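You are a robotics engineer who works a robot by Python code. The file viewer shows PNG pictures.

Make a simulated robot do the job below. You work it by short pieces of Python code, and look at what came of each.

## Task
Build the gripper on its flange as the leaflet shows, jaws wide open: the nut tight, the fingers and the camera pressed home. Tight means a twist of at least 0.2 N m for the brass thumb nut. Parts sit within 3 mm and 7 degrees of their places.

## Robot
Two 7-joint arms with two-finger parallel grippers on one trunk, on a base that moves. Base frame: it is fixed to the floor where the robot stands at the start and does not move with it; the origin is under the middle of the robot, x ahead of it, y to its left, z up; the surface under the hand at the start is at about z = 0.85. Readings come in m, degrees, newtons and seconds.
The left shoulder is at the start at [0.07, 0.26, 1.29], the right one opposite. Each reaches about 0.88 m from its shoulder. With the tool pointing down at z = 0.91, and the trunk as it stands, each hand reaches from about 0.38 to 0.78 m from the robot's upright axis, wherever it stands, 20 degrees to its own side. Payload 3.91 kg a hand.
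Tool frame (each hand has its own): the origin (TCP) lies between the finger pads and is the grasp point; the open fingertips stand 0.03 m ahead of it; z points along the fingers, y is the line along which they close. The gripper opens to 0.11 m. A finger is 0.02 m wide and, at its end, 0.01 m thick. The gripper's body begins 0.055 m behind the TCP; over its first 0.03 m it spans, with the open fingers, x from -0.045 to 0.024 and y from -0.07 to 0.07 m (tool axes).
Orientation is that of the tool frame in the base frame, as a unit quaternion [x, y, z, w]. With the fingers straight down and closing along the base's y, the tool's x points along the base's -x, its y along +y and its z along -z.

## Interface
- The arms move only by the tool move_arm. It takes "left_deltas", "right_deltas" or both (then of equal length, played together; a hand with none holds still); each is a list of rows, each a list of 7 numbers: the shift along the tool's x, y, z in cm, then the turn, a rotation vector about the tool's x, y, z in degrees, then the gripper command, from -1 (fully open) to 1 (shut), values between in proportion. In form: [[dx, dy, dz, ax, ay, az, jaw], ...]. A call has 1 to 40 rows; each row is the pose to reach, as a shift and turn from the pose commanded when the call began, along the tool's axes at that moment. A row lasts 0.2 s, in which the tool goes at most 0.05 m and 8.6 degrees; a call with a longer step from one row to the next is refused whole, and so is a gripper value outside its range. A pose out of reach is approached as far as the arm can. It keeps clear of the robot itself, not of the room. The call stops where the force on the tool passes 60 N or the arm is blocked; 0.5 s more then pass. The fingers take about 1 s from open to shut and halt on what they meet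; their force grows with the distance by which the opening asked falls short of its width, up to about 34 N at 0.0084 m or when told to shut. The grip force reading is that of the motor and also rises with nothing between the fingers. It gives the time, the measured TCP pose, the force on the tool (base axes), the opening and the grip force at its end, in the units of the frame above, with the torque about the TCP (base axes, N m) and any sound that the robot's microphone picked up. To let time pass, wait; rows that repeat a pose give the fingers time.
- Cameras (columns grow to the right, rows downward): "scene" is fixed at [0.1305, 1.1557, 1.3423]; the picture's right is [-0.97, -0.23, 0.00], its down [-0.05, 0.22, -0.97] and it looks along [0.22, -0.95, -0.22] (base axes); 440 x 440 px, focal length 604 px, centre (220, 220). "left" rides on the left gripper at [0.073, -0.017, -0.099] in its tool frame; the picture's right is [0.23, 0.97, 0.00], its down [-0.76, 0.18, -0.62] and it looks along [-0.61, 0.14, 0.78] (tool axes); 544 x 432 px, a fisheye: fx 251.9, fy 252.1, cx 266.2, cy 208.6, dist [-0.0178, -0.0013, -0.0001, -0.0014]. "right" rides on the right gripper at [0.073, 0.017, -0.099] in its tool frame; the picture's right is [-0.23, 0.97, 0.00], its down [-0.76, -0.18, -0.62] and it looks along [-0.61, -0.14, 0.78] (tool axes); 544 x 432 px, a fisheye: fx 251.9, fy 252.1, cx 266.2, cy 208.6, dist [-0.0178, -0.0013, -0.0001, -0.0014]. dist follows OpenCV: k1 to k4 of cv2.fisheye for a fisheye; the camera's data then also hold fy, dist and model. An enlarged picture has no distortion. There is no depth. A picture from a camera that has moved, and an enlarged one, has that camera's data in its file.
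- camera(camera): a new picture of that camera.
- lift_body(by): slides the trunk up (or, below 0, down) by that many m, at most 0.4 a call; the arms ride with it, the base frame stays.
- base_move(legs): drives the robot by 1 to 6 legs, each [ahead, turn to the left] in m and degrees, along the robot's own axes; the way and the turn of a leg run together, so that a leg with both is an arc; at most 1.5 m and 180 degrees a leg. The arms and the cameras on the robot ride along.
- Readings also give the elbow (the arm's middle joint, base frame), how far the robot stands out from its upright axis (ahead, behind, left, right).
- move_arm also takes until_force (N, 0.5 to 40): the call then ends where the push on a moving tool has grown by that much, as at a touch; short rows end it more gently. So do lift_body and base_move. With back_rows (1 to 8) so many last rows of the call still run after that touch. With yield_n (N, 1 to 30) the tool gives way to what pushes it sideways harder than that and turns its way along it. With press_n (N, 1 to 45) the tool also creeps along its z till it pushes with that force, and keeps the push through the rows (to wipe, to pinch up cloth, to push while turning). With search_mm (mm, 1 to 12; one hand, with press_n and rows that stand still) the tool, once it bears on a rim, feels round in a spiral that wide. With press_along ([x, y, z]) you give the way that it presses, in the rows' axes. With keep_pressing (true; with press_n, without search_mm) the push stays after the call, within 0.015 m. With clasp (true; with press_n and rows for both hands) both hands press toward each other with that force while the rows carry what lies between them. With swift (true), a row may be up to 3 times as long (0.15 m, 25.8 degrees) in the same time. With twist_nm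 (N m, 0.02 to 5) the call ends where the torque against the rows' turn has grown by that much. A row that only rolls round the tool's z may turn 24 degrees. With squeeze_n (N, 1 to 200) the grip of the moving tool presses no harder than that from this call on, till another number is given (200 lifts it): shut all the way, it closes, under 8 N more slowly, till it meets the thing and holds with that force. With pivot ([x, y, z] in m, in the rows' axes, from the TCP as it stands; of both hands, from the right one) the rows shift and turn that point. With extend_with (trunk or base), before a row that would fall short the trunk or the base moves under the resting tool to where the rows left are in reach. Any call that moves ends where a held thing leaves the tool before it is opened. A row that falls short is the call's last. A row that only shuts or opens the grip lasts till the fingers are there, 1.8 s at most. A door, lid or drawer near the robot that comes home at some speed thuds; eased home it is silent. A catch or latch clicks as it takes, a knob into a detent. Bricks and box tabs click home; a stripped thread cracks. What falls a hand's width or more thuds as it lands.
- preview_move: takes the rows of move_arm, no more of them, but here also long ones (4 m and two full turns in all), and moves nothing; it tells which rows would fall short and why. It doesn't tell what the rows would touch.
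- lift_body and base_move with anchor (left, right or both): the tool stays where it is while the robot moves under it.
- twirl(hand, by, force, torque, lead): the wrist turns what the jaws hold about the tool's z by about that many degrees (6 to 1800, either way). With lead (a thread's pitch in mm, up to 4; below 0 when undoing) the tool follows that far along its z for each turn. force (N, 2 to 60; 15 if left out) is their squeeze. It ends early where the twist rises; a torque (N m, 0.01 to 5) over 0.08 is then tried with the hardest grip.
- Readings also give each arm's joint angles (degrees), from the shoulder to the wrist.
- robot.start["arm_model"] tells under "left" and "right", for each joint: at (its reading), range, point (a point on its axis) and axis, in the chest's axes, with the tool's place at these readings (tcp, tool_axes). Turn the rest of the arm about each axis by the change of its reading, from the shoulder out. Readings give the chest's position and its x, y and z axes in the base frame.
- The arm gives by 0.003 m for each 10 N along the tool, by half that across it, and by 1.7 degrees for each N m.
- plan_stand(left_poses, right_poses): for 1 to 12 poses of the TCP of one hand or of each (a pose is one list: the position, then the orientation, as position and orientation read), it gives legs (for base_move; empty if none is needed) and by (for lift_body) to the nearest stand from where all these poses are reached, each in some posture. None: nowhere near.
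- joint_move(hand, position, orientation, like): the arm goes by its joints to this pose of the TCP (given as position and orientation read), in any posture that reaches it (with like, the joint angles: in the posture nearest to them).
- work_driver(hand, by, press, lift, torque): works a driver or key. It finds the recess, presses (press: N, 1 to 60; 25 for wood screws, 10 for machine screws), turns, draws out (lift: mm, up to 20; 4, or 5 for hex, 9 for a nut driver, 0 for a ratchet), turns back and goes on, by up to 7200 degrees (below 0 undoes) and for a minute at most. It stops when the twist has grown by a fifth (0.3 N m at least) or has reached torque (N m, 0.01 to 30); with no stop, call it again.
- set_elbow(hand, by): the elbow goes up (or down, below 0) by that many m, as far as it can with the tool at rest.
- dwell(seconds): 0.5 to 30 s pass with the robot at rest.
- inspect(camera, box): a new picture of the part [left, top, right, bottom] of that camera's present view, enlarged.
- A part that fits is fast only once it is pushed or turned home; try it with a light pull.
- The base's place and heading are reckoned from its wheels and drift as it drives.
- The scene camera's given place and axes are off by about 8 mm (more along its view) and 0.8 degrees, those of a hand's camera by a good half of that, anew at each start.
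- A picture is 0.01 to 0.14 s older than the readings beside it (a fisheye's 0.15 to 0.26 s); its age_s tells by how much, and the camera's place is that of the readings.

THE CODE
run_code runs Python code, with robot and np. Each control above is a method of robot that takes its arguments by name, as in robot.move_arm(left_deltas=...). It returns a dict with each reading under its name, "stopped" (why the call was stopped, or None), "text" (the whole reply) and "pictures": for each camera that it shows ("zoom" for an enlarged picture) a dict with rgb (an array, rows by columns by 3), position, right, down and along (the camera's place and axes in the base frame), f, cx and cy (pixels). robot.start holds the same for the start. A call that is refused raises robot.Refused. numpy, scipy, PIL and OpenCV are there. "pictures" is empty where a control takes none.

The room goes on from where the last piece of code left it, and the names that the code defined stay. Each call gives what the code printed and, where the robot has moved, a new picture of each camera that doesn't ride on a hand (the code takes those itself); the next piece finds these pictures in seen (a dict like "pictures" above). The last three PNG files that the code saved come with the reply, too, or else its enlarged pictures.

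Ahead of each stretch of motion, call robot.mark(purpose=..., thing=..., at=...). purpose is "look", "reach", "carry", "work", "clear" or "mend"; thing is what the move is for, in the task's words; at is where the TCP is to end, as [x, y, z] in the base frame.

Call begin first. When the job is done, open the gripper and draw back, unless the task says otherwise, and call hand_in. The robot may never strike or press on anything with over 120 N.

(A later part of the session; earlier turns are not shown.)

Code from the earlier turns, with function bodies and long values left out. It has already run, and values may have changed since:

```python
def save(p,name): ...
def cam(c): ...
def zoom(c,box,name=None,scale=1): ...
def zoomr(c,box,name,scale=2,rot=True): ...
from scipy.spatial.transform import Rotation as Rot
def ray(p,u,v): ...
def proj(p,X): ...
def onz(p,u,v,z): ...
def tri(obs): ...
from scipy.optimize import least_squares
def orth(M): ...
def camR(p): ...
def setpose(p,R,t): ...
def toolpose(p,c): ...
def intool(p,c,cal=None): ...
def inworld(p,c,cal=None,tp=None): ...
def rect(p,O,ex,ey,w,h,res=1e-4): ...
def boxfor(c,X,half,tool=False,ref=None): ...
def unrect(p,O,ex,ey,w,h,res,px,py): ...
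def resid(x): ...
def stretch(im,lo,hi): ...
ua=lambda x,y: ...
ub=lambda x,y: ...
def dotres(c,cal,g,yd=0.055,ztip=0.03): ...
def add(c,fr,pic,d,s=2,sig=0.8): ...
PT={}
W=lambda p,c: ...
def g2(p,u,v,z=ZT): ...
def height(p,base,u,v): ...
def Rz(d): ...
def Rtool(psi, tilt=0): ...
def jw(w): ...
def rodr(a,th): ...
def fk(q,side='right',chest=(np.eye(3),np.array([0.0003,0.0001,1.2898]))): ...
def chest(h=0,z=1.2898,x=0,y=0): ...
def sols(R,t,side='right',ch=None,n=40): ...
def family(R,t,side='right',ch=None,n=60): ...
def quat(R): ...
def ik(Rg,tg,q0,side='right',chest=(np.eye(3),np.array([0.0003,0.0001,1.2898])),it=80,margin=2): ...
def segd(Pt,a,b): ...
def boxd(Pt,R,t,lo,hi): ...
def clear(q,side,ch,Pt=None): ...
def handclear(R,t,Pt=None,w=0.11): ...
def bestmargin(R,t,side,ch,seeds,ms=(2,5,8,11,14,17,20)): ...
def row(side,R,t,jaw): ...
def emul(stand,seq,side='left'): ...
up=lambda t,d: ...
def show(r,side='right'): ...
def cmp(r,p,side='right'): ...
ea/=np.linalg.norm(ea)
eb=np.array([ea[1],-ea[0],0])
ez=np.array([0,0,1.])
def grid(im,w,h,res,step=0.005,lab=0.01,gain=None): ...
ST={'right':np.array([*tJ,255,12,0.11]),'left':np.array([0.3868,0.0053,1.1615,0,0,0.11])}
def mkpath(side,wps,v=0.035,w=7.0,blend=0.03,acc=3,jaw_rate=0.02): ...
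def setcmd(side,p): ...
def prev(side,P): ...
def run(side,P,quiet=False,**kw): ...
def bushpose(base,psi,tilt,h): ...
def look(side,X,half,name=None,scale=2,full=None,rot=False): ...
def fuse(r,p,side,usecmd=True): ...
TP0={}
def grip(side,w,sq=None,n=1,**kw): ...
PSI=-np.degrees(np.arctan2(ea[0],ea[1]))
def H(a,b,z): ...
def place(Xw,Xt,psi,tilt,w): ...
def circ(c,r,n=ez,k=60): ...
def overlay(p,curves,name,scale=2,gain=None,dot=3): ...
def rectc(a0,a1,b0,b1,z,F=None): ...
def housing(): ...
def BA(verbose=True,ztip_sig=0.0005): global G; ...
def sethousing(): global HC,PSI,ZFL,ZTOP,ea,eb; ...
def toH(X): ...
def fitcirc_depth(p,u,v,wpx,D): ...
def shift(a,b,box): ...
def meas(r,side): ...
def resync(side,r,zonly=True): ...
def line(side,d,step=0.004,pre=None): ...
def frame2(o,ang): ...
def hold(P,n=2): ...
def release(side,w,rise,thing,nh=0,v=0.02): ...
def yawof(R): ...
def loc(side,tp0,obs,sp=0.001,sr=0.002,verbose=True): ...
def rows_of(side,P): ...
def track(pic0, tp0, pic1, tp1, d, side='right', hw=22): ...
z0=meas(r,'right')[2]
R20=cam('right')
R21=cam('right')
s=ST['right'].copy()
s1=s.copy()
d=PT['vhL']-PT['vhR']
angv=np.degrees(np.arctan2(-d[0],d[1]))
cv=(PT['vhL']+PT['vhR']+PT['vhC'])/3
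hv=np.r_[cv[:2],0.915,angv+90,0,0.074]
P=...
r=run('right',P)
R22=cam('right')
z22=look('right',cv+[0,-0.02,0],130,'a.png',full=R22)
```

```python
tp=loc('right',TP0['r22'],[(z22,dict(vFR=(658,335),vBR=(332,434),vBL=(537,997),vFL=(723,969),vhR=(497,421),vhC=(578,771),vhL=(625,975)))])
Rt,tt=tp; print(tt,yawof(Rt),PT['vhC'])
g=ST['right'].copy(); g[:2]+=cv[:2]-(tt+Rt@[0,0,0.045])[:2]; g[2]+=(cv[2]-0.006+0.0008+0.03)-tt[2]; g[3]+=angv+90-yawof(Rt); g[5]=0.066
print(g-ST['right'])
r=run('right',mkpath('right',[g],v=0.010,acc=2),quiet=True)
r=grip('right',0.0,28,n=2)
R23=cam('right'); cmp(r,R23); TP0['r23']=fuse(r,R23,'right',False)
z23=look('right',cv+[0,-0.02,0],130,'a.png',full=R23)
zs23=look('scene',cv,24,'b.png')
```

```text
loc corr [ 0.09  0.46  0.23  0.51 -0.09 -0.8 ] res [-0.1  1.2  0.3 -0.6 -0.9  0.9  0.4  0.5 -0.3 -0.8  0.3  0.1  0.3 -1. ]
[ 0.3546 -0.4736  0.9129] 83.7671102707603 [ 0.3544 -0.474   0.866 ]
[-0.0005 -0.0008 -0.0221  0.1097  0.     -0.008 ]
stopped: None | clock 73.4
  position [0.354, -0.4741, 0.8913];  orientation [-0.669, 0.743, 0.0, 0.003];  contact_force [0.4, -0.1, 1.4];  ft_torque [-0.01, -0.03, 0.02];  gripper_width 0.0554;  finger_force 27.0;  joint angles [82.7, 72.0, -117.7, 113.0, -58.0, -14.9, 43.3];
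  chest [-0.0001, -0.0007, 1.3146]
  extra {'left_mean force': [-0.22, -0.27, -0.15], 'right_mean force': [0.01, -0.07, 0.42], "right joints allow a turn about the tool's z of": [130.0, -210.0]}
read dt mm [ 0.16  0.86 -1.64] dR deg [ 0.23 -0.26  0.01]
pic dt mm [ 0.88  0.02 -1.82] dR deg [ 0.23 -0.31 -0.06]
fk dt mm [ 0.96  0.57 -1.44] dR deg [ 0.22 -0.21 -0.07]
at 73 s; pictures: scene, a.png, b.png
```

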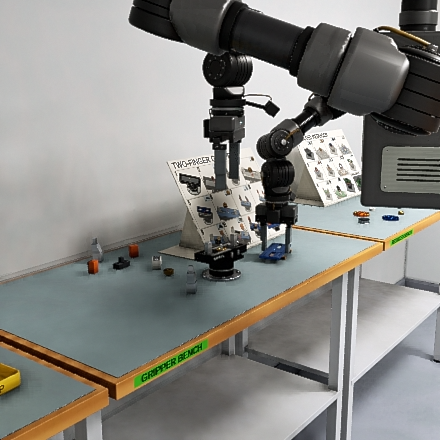

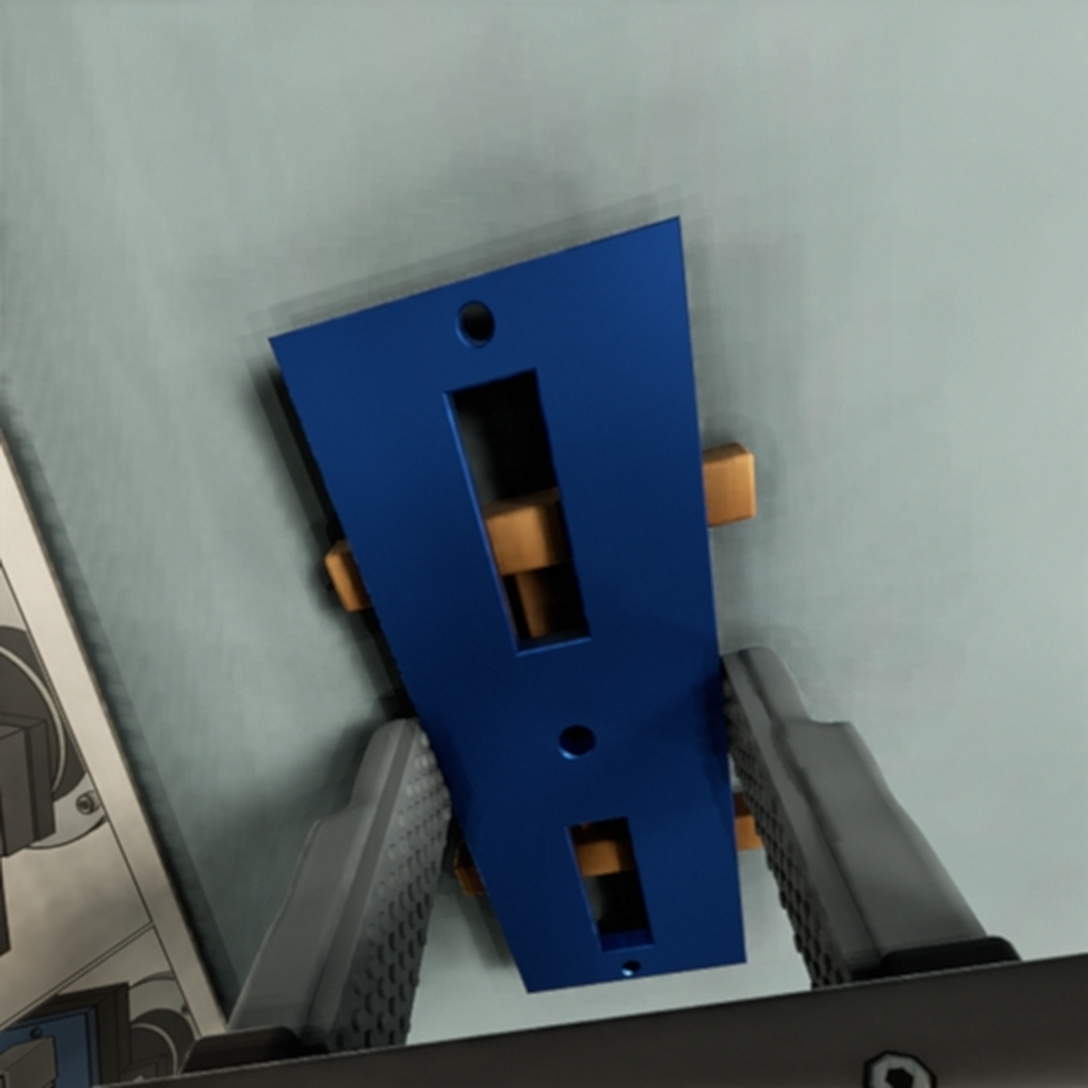

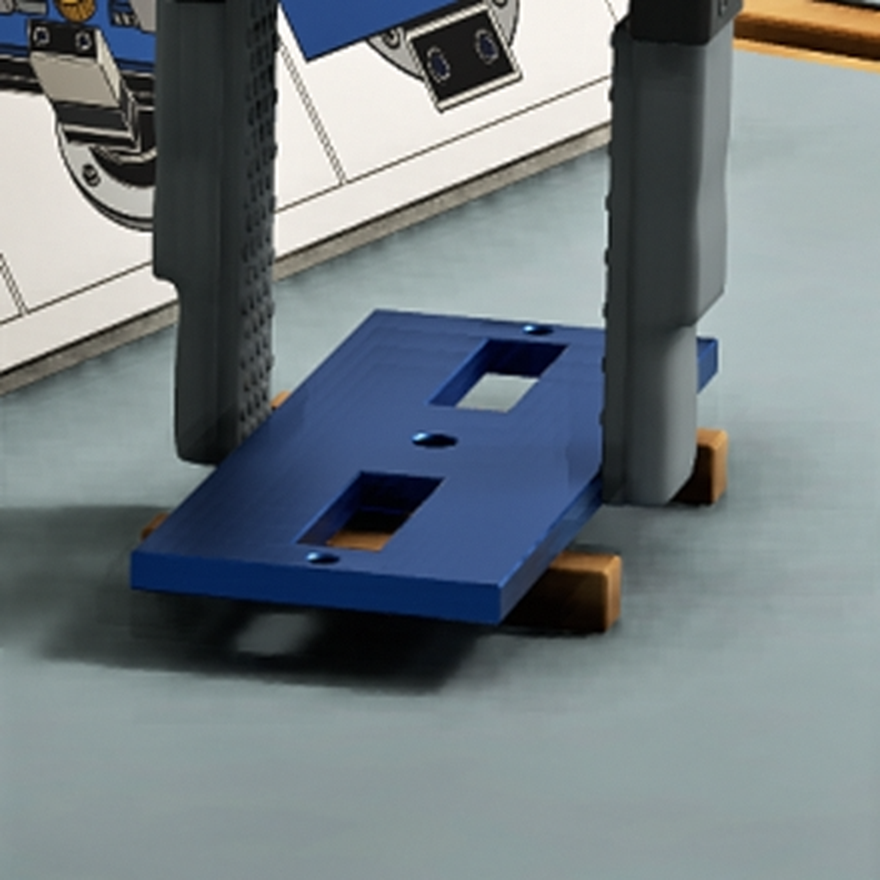

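```python
def pnp(obs,T0,sp=0.003,sr=0.02):
    # obs: list of (camera dict in some frame, [(model point,(u,v) at 2x)]); returns object pose in that frame
    def T(x): return (Rot.from_rotvec(x[3:]).as_matrix()@T0[0],T0[1]+x[:3])
    def res(x):
        R,t=T(x); r=[(proj(p,t+R@np.array(m))[0]-np.array(uv)/2)/0.9 for p,L in obs for m,uv in L]
        return np.r_[np.concatenate(r),x[:3]/sp,x[3:]/sr]
    s=least_squares(res,np.zeros(6),x_scale=0.001); print('pnp res',np.round(s.fun[:-6],1),'sd',np.round(np.sqrt(np.diag(np.linalg.inv(s.jac.T@s.jac)))*1000,2)); return T(s.x)
FVv=frame2(cv,angv); CM={n:np.array([(PT[n]-cv)@FVv.b,(PT[n]-cv)@FVv.a,0]) for n in('vFR','vFL','vBL','vBR','vhR','vhC','vhL')}; print({k:np.round(v*1000,2) for k,v in CM.items()})
CM=dict(vFR=[-.0278,-.0717,0],vFL=[-.0278,.0717,0],vBL=[.0278,.0717,0],vBR=[.0278,-.0717,0],vhR=[0,-.067,0],vhC=[0,0,0],vhL=[0,.067,0])
Rt,tt=TP0['r23']
d23=dict(vFR=(680,215),vBR=(269,338),vBL=(526,992),vFL=(746,963),vhR=(475,324),vhC=(577,741),vhL=(631,968))
Tc=pnp([(intool(z23,'right'),[(CM[n],uv) for n,uv in d23.items()])],(Rt.T@Rz(angv),Rt.T@(cv-tt)))
print(Tc[1]*1000,np.degrees(Rot.from_matrix(Rt@Tc[0]).as_rotvec()))
s=ST['right'].copy()
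hov=place(H(0,0,0.9585),Tc[1],PSI+90,0,0); hov[:2]-=[0.0005,0.0003]
w1=s.copy(); w1[2]=1.005; w1[3]-=3
w2=hov.copy(); w2[2]=1.012
P=hold(mkpath('right',[w1,w2,hov],blend=[0.04,0.018],v=0.024,acc=4),3)
for q in P: print(np.round(toH(q[:3]+Rtool(q[3])@[-0.072,0,0.031])*1000),end=' ')
print(len(P),prev('right',P))
```

```text
{'vFR': array([-27.76, -71.41,   0.  ]), 'vFL': array([-27.8 ,  71.69,   0.  ]), 'vBL': array([28.22, 71.62,  0.  ]), 'vBR': array([ 27.73, -71.67,   0.  ]), 'vhR': array([ -0.  , -67.07,   0.  ]), 'vhC': array([0.  , 0.17, 0.  ]), 'vhL': array([-0. , 66.9,  0. ])}
pnp res [ 0.1  0.6 -0.3 -0.1  0.4  0.5  0.2  0.3  0.1 -0.6 -0.3  0.  -0.  -0.8] sd [ 0.11  0.13  0.33 11.3   4.99  1.91]
[ 0.3459 -0.0219 25.4535] [-0.0669  0.4129 -6.1178]
[-166.  -37.  868.] [-165.  -37.  880.] [-165.  -36.  898.] [-165.  -35.  922.] [-164.  -34.  946.] [-152.  -32.  967.] [-129.  -29.  975.] [-105.  -25.  976.] [-81. -22. 976.] [-56. -19. 977.] [-32. -15. 978.] [ -8. -12. 979.] [ 16.  -8. 979.] [ 40.  -5. 980.] [ 62.  -2. 980.] [ 72.  -0. 969.] [ 72.  -0. 958.] [ 72.  -0. 953.] [ 72.  -0. 953.] [ 72.  -0. 953.] [ 72.  -0. 953.] 21 every row is in reach
at 73 s; pictures: scene
```

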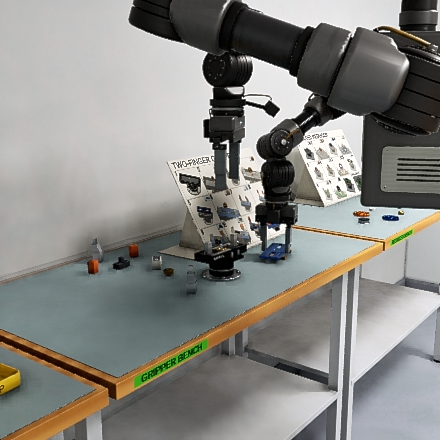

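```python
robot.mark(purpose='carry',thing='cover',at=[float(x) for x in hov[:3]-[0,0,0.033]])
r=run('right',P)
R24=cam('right'); cmp(r,R24); TP0['r24']=fuse(r,R24,'right',False); save(R24,'c.png')
z24=look('right',H(-0.025,-0.01,0.95),135,'a.png',full=R24)
zs24=look('scene',H(0,0,0.935),34,'b.png')
```

```text
stopped: None | clock 77.7
  position [0.4647, -0.2692, 0.9827];  orientation [-0.543, 0.84, 0.001, 0.003];  contact_force [-0.4, -0.2, -1.1];  ft_torque [0.03, -0.01, -0.01];  gripper_width 0.0554;  finger_force 26.7;  joint angles [96.1, 38.1, -115.1, 114.0, -68.3, -4.4, 98.2];
  chest [0.0001, -0.0003, 1.3166]
  extra {'left_mean force': [0.27, -0.51, -0.03], 'right_mean force': [0.24, 0.08, -1.23], "right joints allow a turn about the tool's z of": [70.0, -270.0]}
read dt mm [ 1.55 -1.42 -1.25] dR deg [ 0.28 -0.23  0.09]
pic dt mm [ 0.93 -1.27 -1.55] dR deg [ 0.22 -0.35  0.14]
fk dt mm [ 0.72 -0.86 -1.26] dR deg [ 0.13 -0.38  0.17]
at 78 s; pictures: scene, c.png, a.png, b.png
```

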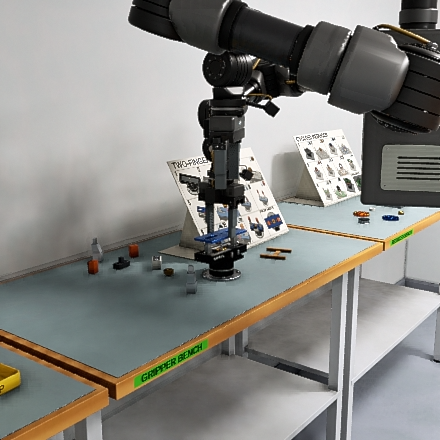

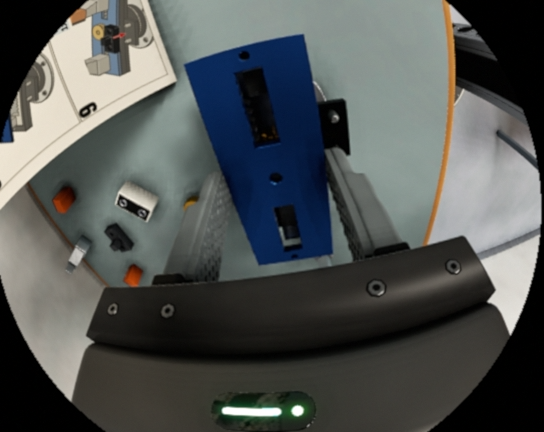

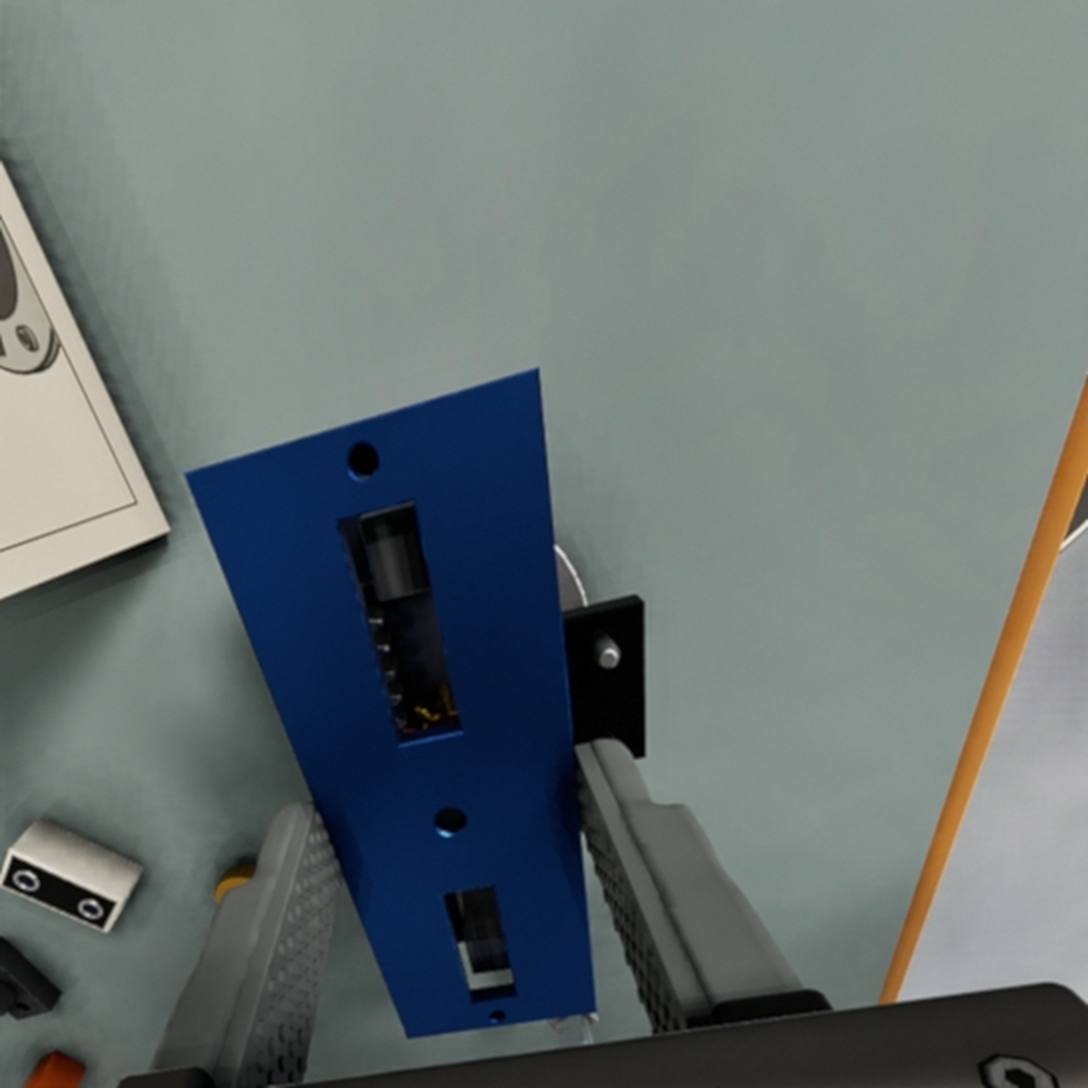

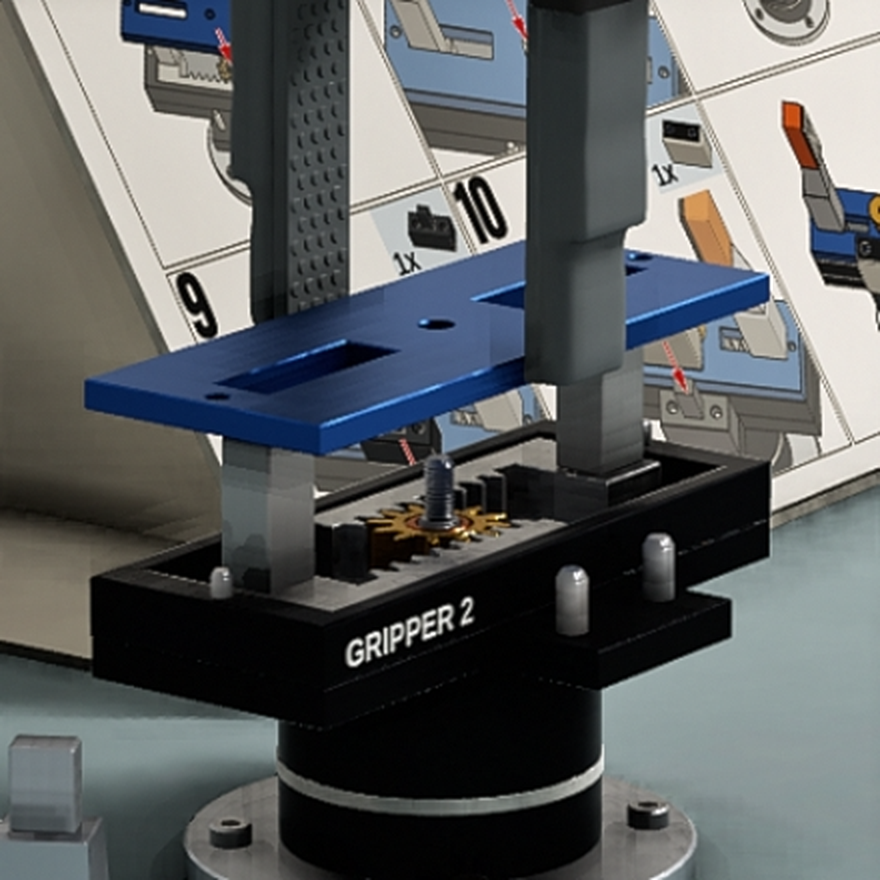

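```python
z24a=look('right',H(-0.045,-0.01,0.945),62,'a.png',full=R24)
L24=cam('left'); zl24=look('left',H(0,-0.01,0.935),45,'b.png',full=L24)
zs24b=look('scene',H(0.045,0,0.94),18,'c.png')
```

```text
at 78 s; pictures: a.png, b.png, c.png
```

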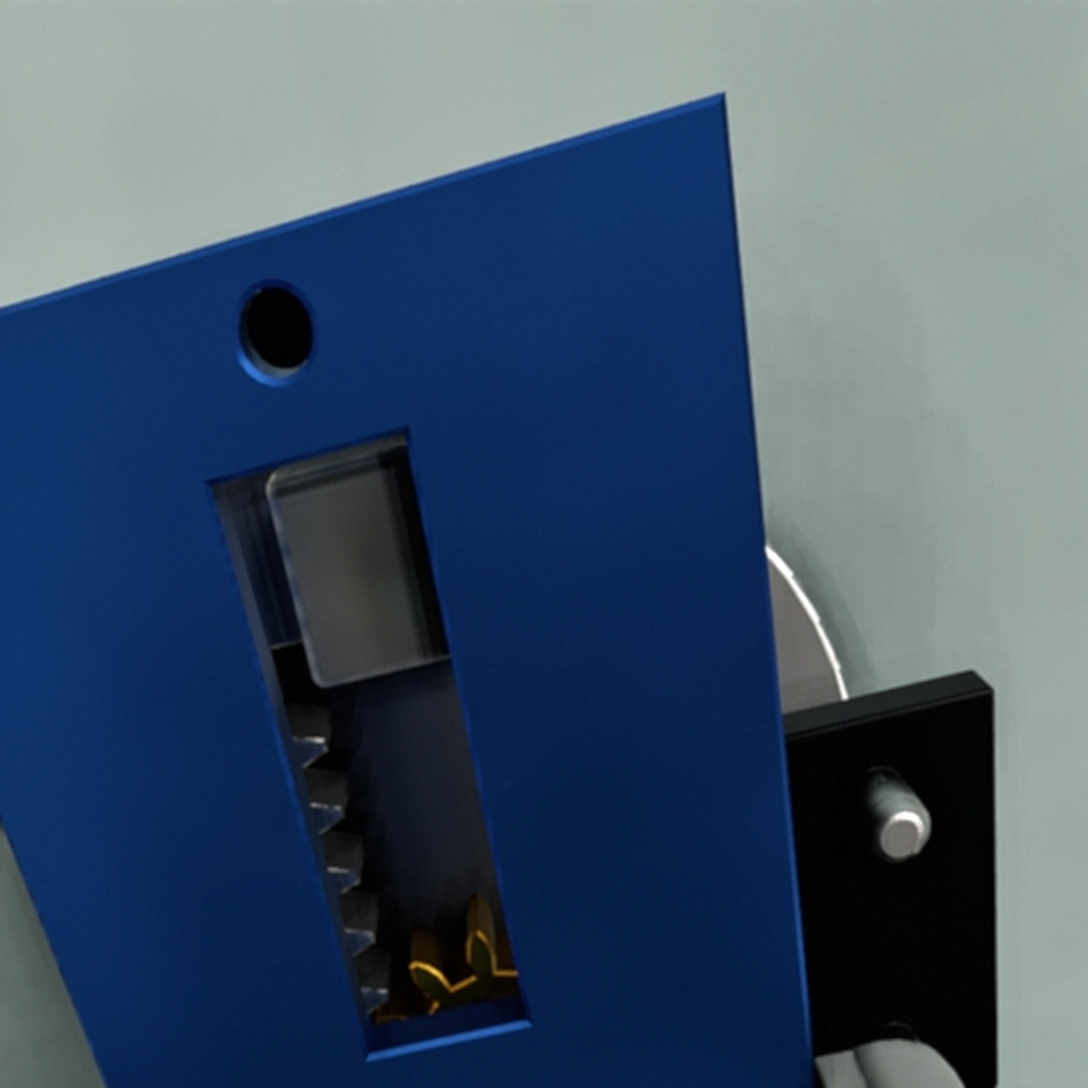

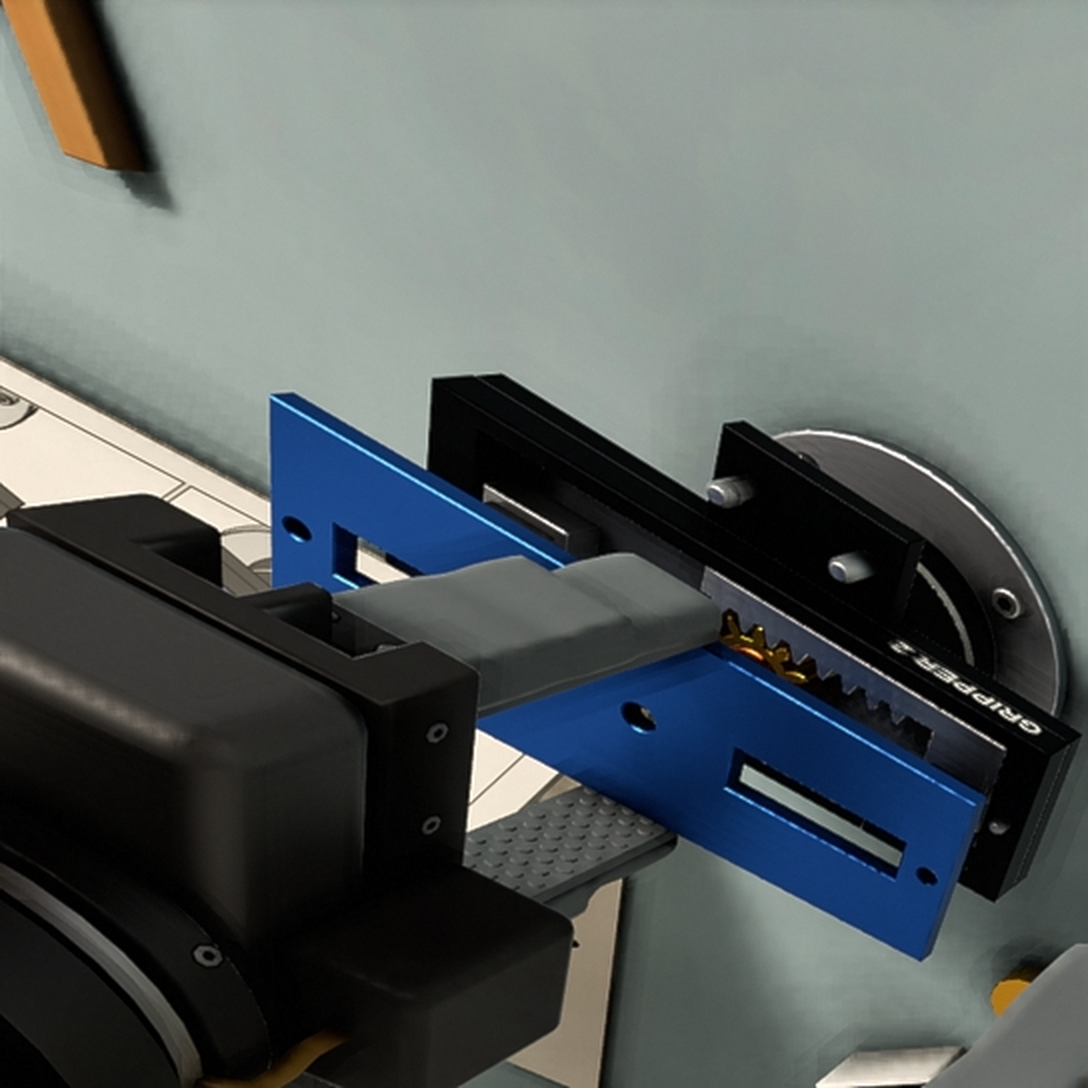

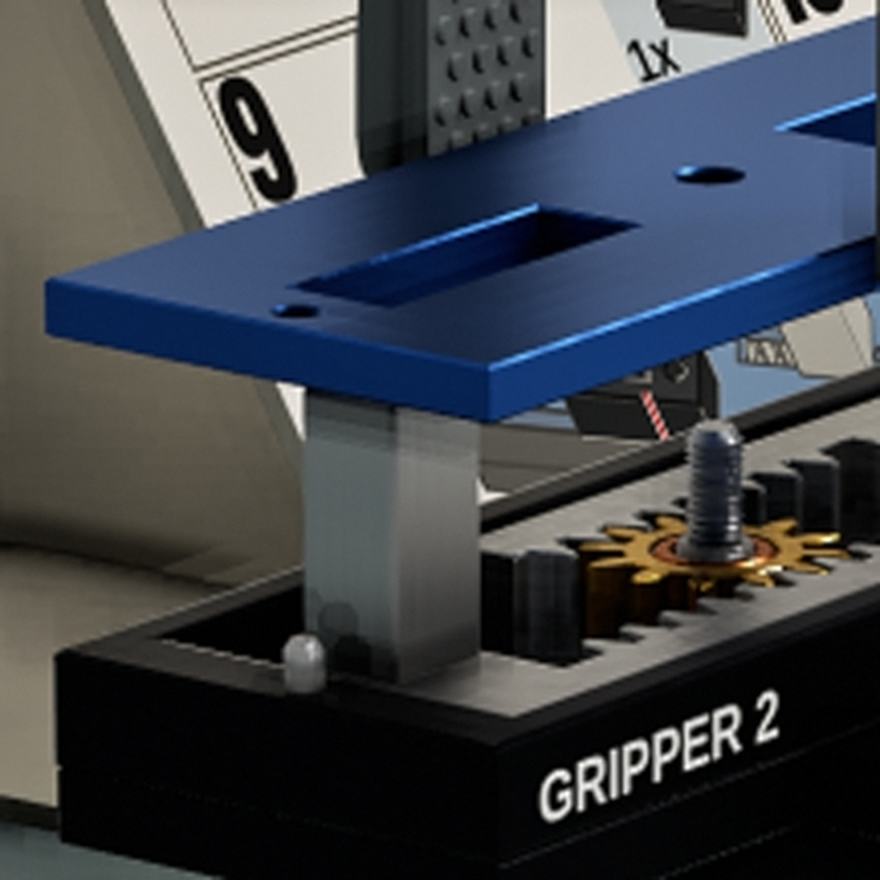

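```python
tl=loc('left',toolpose(L24,'left'),[(zl24,dict(cpR=(716,492),cpL=(840,569),pinL=(996,829),cFR=(432,379),cBL=(996,901)))])
pl=inworld(zl24,'left',None,tl); ps=inworld(zs24,'scene'); psb=inworld(zs24b,'scene')
print('scene check',proj(psb,PT['pinL'])*2,proj(psb,PT['cFL'])*2,proj(psb,PT['cBL'])*2,proj(psb,PT['stud'])*2)
tr=loc('right',TP0['r24'],[(z24a,dict(cpR=(902,835))),(z24,dict(lens1=(90,909),lens2=(25,880)))],sp=0.0006)
obsR=[(inworld(z24,'right',None,tr),[(CM[n],uv) for n,uv in dict(vFR=(539,367),vBR=(185,474),vBL=(407,1038),vFL=(597,1013),vhR=(363,461),vhC=(450,822),vhL=(497,1017)).items()]),(inworld(z24a,'right',None,tr),[(CM['vFR'],(725,92)),(CM['vhR'],(276,333))])]
obsL=[(pl,[(CM[n],uv) for n,uv in dict(vFR=(271,396),vhR=(295,530),vhC=(637,716),vhL=(926,876),vBL=(920,961)).items()])]
obsS=[(psb,[(CM[n],uv) for n,uv in dict(vBL=(46,281),vFL=(490,368),vhL=(296,311),vhC=(709,175)).items()]),(ps,[(CM[n],uv) for n,uv in dict(vFR=(769,275),vhR=(639,257)).items()])]
T0=(tr[0]@Tc[0],tr[1]+tr[0]@Tc[1])
def rep(T): print('   pos',np.round(toH(T[1])*1000,2),'rot(a,b,z)',np.round(np.degrees(Rot.from_matrix(T[0]@Rz(-PSI)).as_rotvec())@np.array([ea,eb,ez]).T,2))
rep(T0)
for o in(obsR,obsL+obsS,obsR+obsL+obsS): T=pnp(o,T0); rep(T)
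p=inworld(z24a,'right',None,tr)
grid(rect(p,H(-0.05,0,0.948),-ea,-eb,0.04,0.03,4e-5),0.04,0.03,4e-5,0.001,0.005,gain=0.5).save('a.png')
```

```text
loc corr [ 0.24 -1.42  0.73 -1.79 -0.59 -0.7 ] res [ 0.3  0.9 -0.9  0.5 -0.1 -0.9  0.3 -0.8 -0.3  0.5]
scene check [[303.8709 637.5782]] [[496.3978 747.4627]] [[ 55.3362 652.8179]] [[715.9734 425.2438]]
loc corr [ 0.35  0.39  0.13  0.25  0.01 -0.46] res [-0.   0.3 -0.1 -0.3  0.   0. ]
   pos [ -0.43   1.27 957.3 ] rot(a,b,z) [ 0.44 -0.01  0.04]
pnp res [ 0.1  0.3 -0.5 -0.1  0.6  0.3  0.5  0.3 -0.4 -0.3  0.3 -0.4  0.6 -0.6  0.4  1.2 -0.5 -1.2] sd [ 0.11  0.08  0.28  6.14 10.72  1.73]
   pos [ -0.33   1.13 957.52] rot(a,b,z) [0.66 0.03 0.19]
pnp res [-1.9 -0.9  0.5 -1.   0.8  0.   1.  -0.7  0.2 -0.2  0.1 -1.4 -0.1 -0.3 -0.3  0.8 -0.8  0.9 -0.8 -0.5 -0.1  0.6] sd [0.12 0.28 0.15 2.52 3.76 1.78]
   pos [ -0.54   1.46 957.49] rot(a,b,z) [-0.1  -0.01  0.31]
pnp res [ 0.   0.3 -1.1  0.1  0.5  0.8  0.3 -0.2 -0.5 -0.3  0.2 -0.3  0.5 -0.5  0.2  1.3 -0.7 -1.1 -1.6 -1.5  0.7 -1.6  1.2 -0.2  1.4 -0.6  0.5 -0.3  0.2 -1.3 -0.3 -0.6 -0.3
  0.8 -0.2  0.8 -0.1 -0.8  0.6  0.5] sd [0.06 0.06 0.09 2.32 3.55 0.95]
   pos [ -0.33   1.15 957.61] rot(a,b,z) [ 0.01 -0.04  0.18]
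at 78 s; pictures: a.png
```

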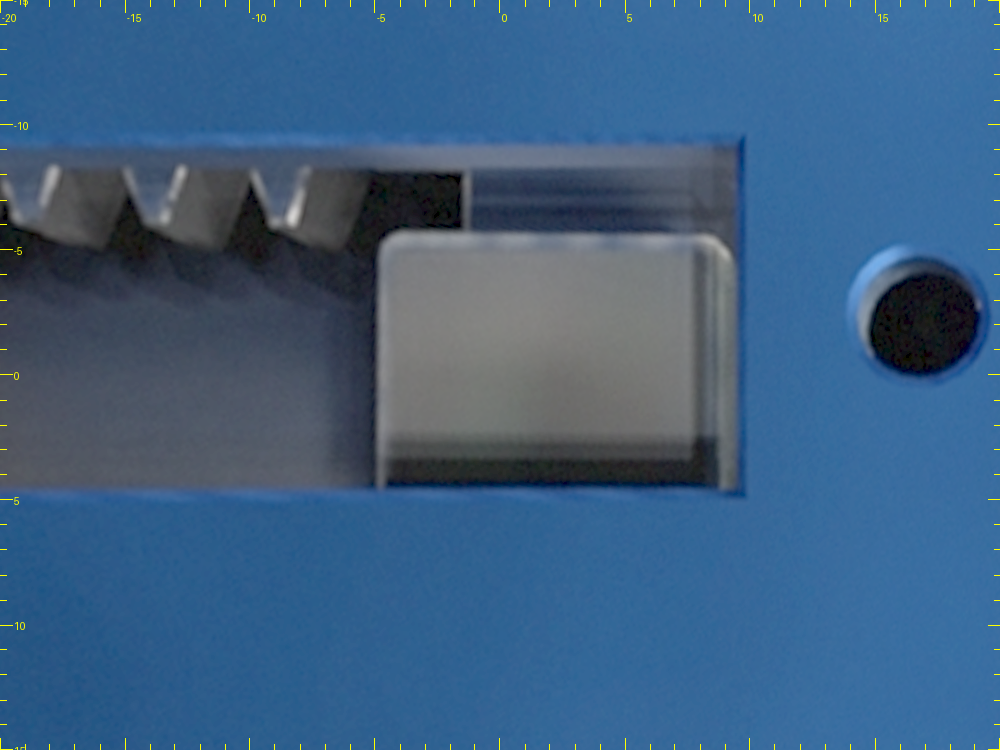

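```python
z0=meas(r,'right')[2]
P=line('right',[0,0,-0.0322],0.004,pre=np.r_[-0.00125*eb+0.00035*ea+[0,0,-0.0005],-0.2])
P=np.vstack([P[:1],P]); P=hold(P,1)
r=run('right',P,until_force=6)
print('went',(meas(r,'right')[2]-z0)*1000)
if r['stopped']: resync('right',r)
R25=cam('right'); cmp(r,R25); TP0['r25']=fuse(r,R25,'right',False)
z25=look('right',H(-0.025,-0.01,0.93),135,'a.png',full=R25)
zs25=look('scene',H(0,0,0.93),34,'b.png')
```

```text
stopped: None | clock 80.4
  position [0.4641, -0.2672, 0.9506];  orientation [-0.542, 0.841, 0.0, 0.002];  contact_force [1.7, -0.3, 0.6];  ft_torque [-0.06, 0.02, 0.13];  gripper_width 0.0554;  finger_force 27.1;  joint angles [93.2, 37.0, -117.3, 111.6, -65.1, -7.0, 97.0];
  chest [0.0009, 0.0006, 1.3154]
  extra {"right joints allow a turn about the tool's z of": [70.0, -270.0]}
went -31.069597630895895
read dt mm [ 1.94 -0.25 -0.65] dR deg [ 0.12 -0.19  0.13]
pic dt mm [ 0.45 -1.24 -0.07] dR deg [ 0.02 -0.45  0.09]
fk dt mm [2.36 0.52 0.89] dR deg [ 0.13 -0.39  0.01]
at 80 s; pictures: scene, a.png, b.png
```

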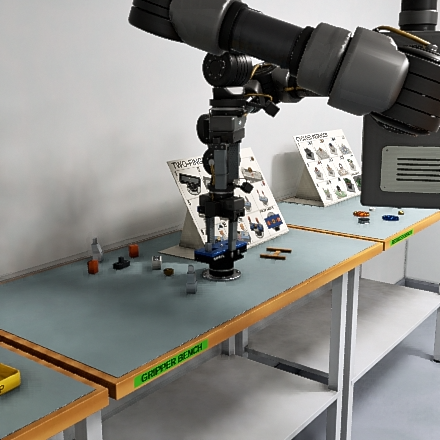

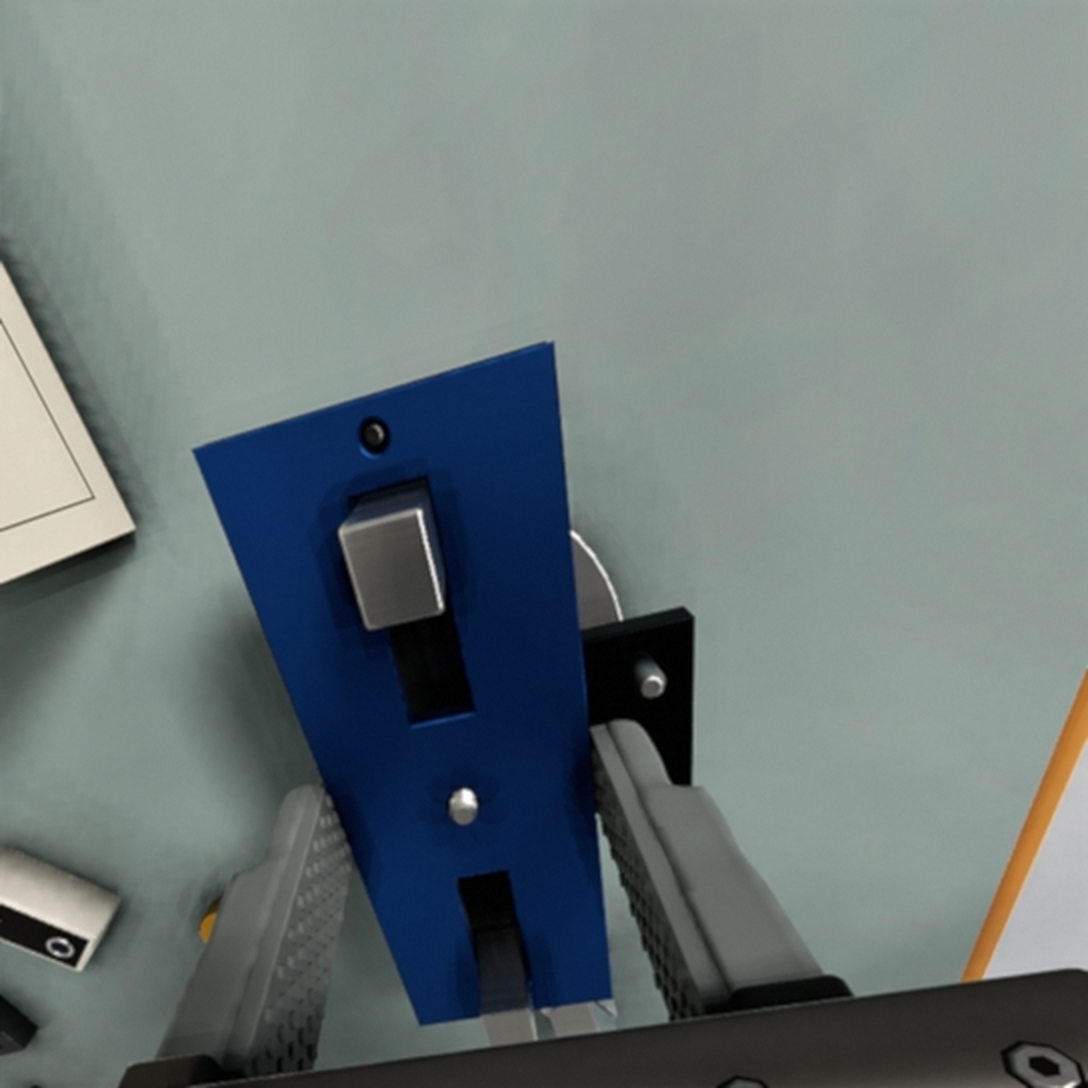

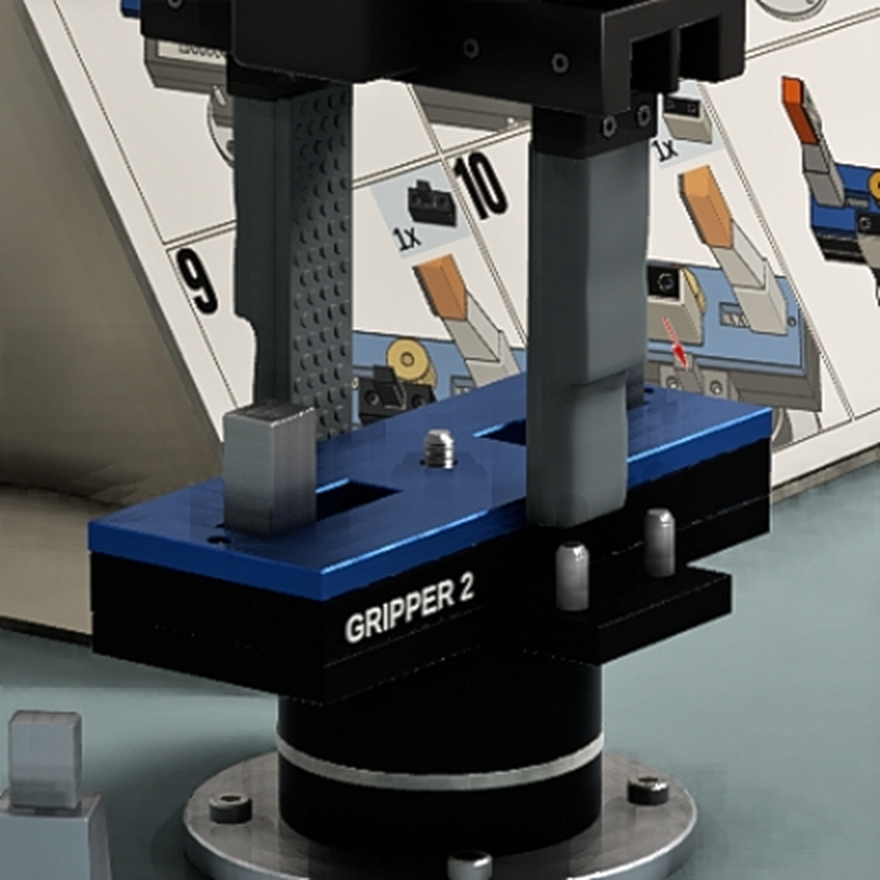

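```python
r=release('right',0.066,0.04,'cover',nh=0)
zs=look('scene',H(0,0,0.93),34,'c.png')
s=ST['right'].copy()
hv=np.r_[PT['nut'][:2],0.912,175,0,0.042]
P=hold(mkpath('right',[np.r_[s[:2]+0.35*(hv[:2]-s[:2]),1.003,s[3]+40,0,0.055],np.r_[hv[:2],0.985,hv[3]-14,0,0.042],hv],blend=[0.04,0.04],v=0.03,w=8.2))
def boxpts(F,a0,a1,b0,b1,z0,z1,st=0.003):
    return np.array([F(a,b,z) for a in np.arange(a0,a1+1e-9,st) for b in np.arange(b0,b1+1e-9,st) for z in (z0,(z0+z1)/2,z1)])
ASM=np.vstack([boxpts(H,-.072,.072,-.028,.028,0.90,0.9256,0.004),boxpts(H,.045,.06,-.006,.006,0.925,0.948),boxpts(H,-.06,-.045,-.006,.006,0.925,0.948)])
print(len(P),prev('right',P),min(handclear(Rtool(p[3],p[4]),p[:3],w=p[5]) for p in P),min(handclear(Rtool(p[3],p[4]),p[:3],ASM,w=p[5]) for p in P))
```

```text
stopped: None | clock 82.0
  position [0.4638, -0.2669, 0.9922];  orientation [-0.541, 0.841, 0.0, 0.002];  contact_force [0.5, 0.7, 0.2];  ft_torque [0.01, -0.05, 0.01];  gripper_width 0.066;  finger_force 0.0;  joint angles [97.7, 38.1, -115.2, 115.1, -68.7, -3.3, 99.6];
  chest [0.0007, 0.001, 1.3154]
  extra {"right joints allow a turn about the tool's z of": [70.0, -270.0]}
18 every row is in reach 0.058154473934945265 0.02851885861922413
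at 82 s; pictures: scene, c.png
```

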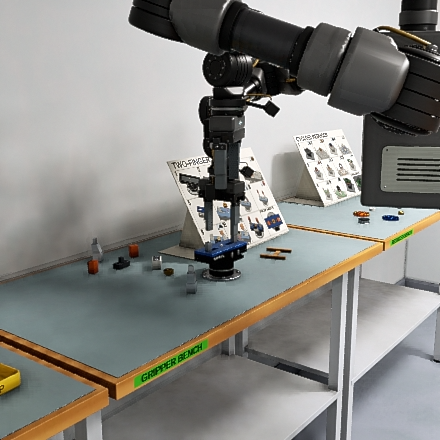

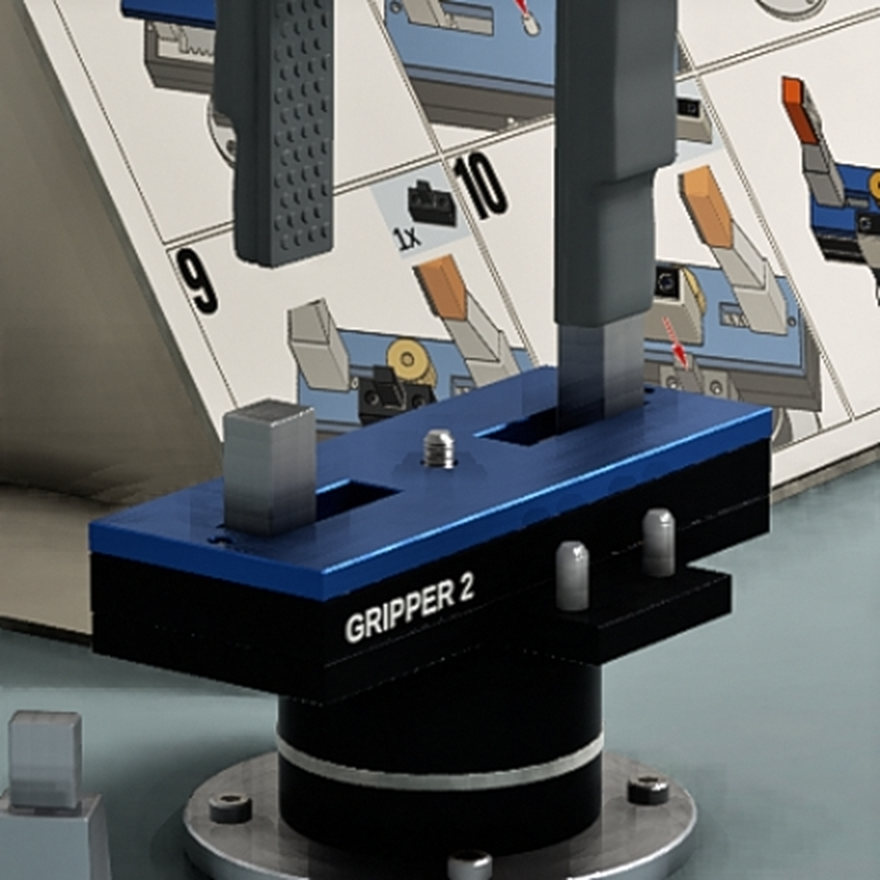

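```python
robot.mark(purpose='reach',thing='brass thumb nut',at=[float(hv[0]),float(hv[1]),0.884])
r=run('right',P)
R26=cam('right'); cmp(r,R26); TP0['r26']=fuse(r,R26,'right',False); save(R26,'c.png')
z26=look('right',PT['nut']+[0,0,0.003],50,'a.png',full=R26)
Rt,tt=TP0['r26']
grid(rect(inworld(z26,'right',None,TP0['r26']),np.r_[tt[:2],PT['nut'][2]],Rt[:,1],-Rt[:,0],0.04,0.04,5e-5),0.04,0.04,5e-5,0.001,0.005).save('b.png')
print(PT['nut'],tt)
```

```text
stopped: None | clock 85.6
  position [0.5951, -0.2415, 0.9112];  orientation [0.999, -0.047, 0.002, 0.0];  contact_force [-0.2, -0.1, -0.3];  ft_torque [0.02, -0.01, 0.02];  gripper_width 0.0427;  finger_force 0.1;  joint angles [91.0, 19.5, -127.7, 74.2, -53.6, 10.3, -26.9];
  chest [-0.0002, -0.001, 1.3211]
  extra {'left_mean force': [-0.03, -0.44, -0.62], 'right_mean force': [0.37, -0.07, -0.24], "right joints allow a turn about the tool's z of": [210.0, -150.0]}
read dt mm [ 1.43 -0.56 -0.8 ] dR deg [-0.01 -0.23 -0.39]
pic dt mm [ 2.05 -0.    0.37] dR deg [ 0.21 -0.25 -0.27]
fk dt mm [ 0.9  -0.72  1.45] dR deg [ 0.17 -0.27 -0.26]
[ 0.5937 -0.2409  0.8638] [ 0.595  -0.2415  0.9126]
at 86 s; pictures: scene, c.png, a.png, b.png
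```

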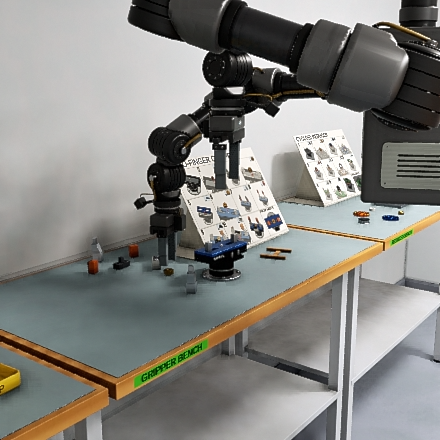

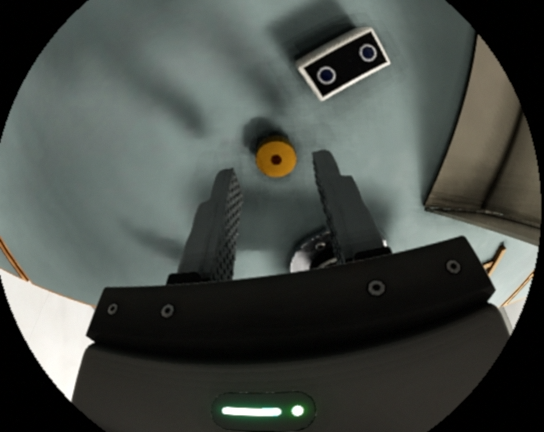

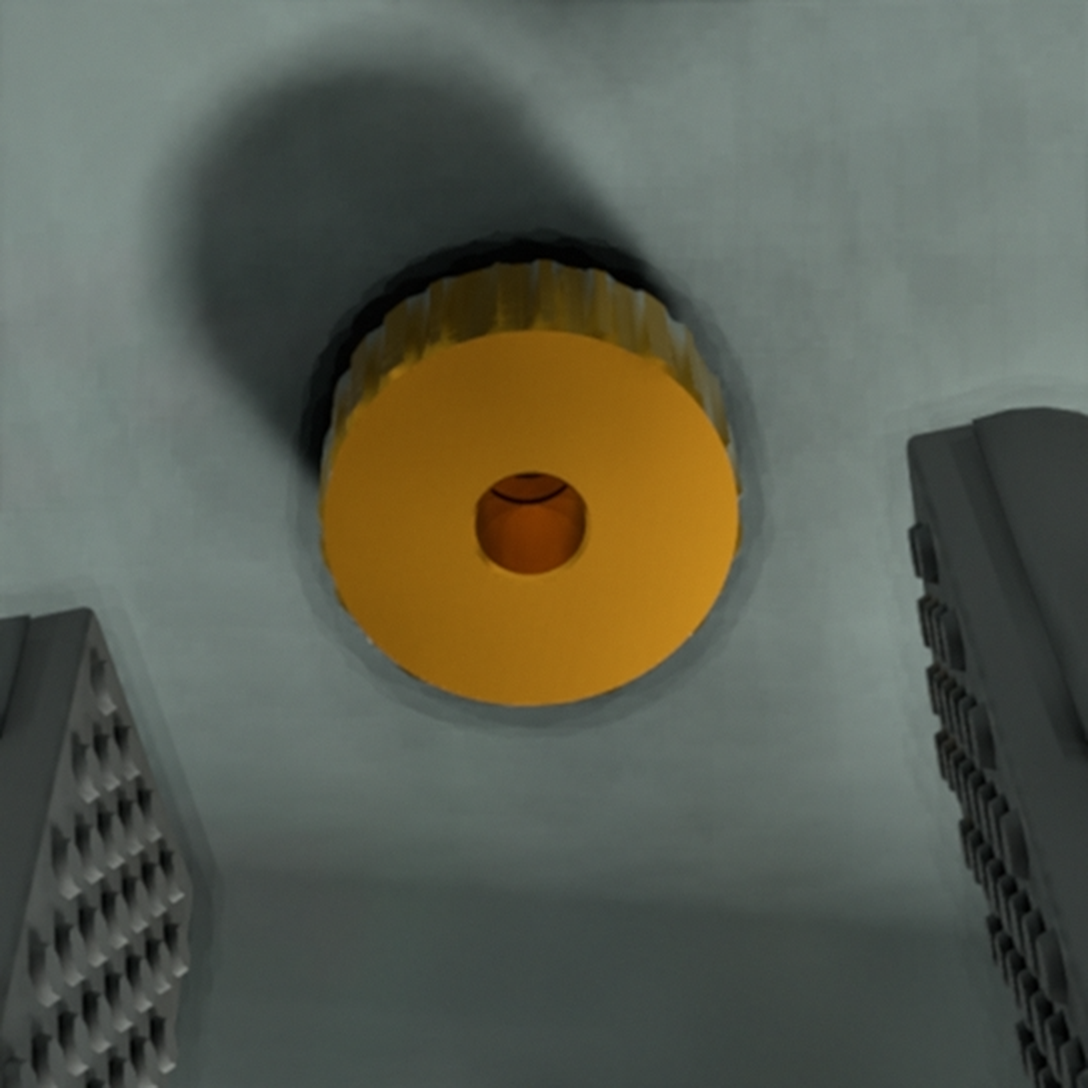

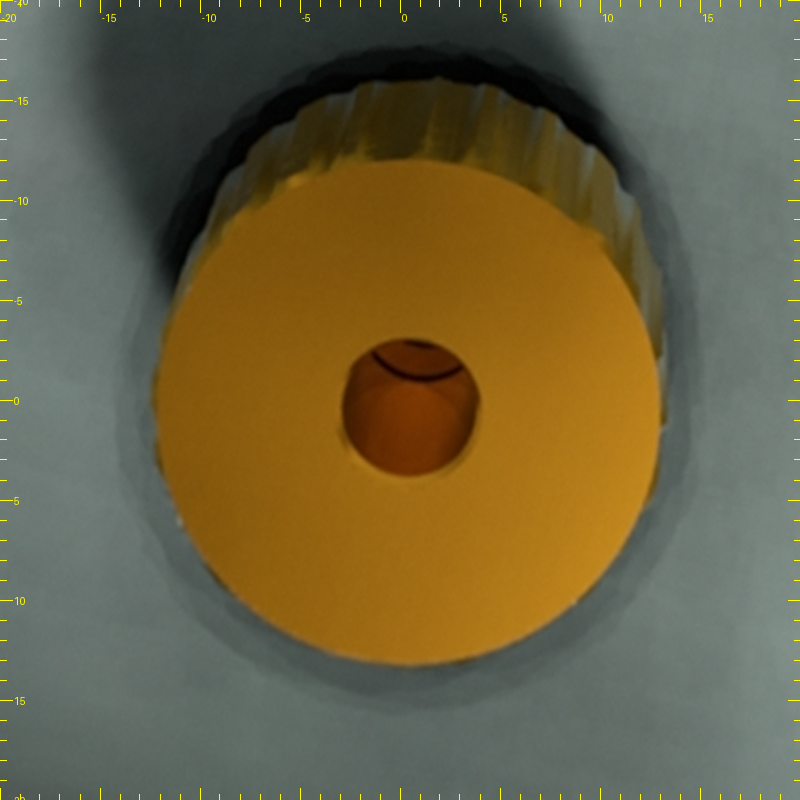

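```python
z=look('scene',PT['nut']-[0,0,0.005],10,None)
overlay(inworld(z,'scene'),[(circ(PT['nut'],.0127),'cyan'),(circ(PT['nut']-[0,0,0.01],.0127),'cyan'),(circ(np.r_[PT['nut'][:2],0.8504],.008),'yellow')],'a.png',gain=0.55)
```

```text
at 86 s; pictures: a.png
```

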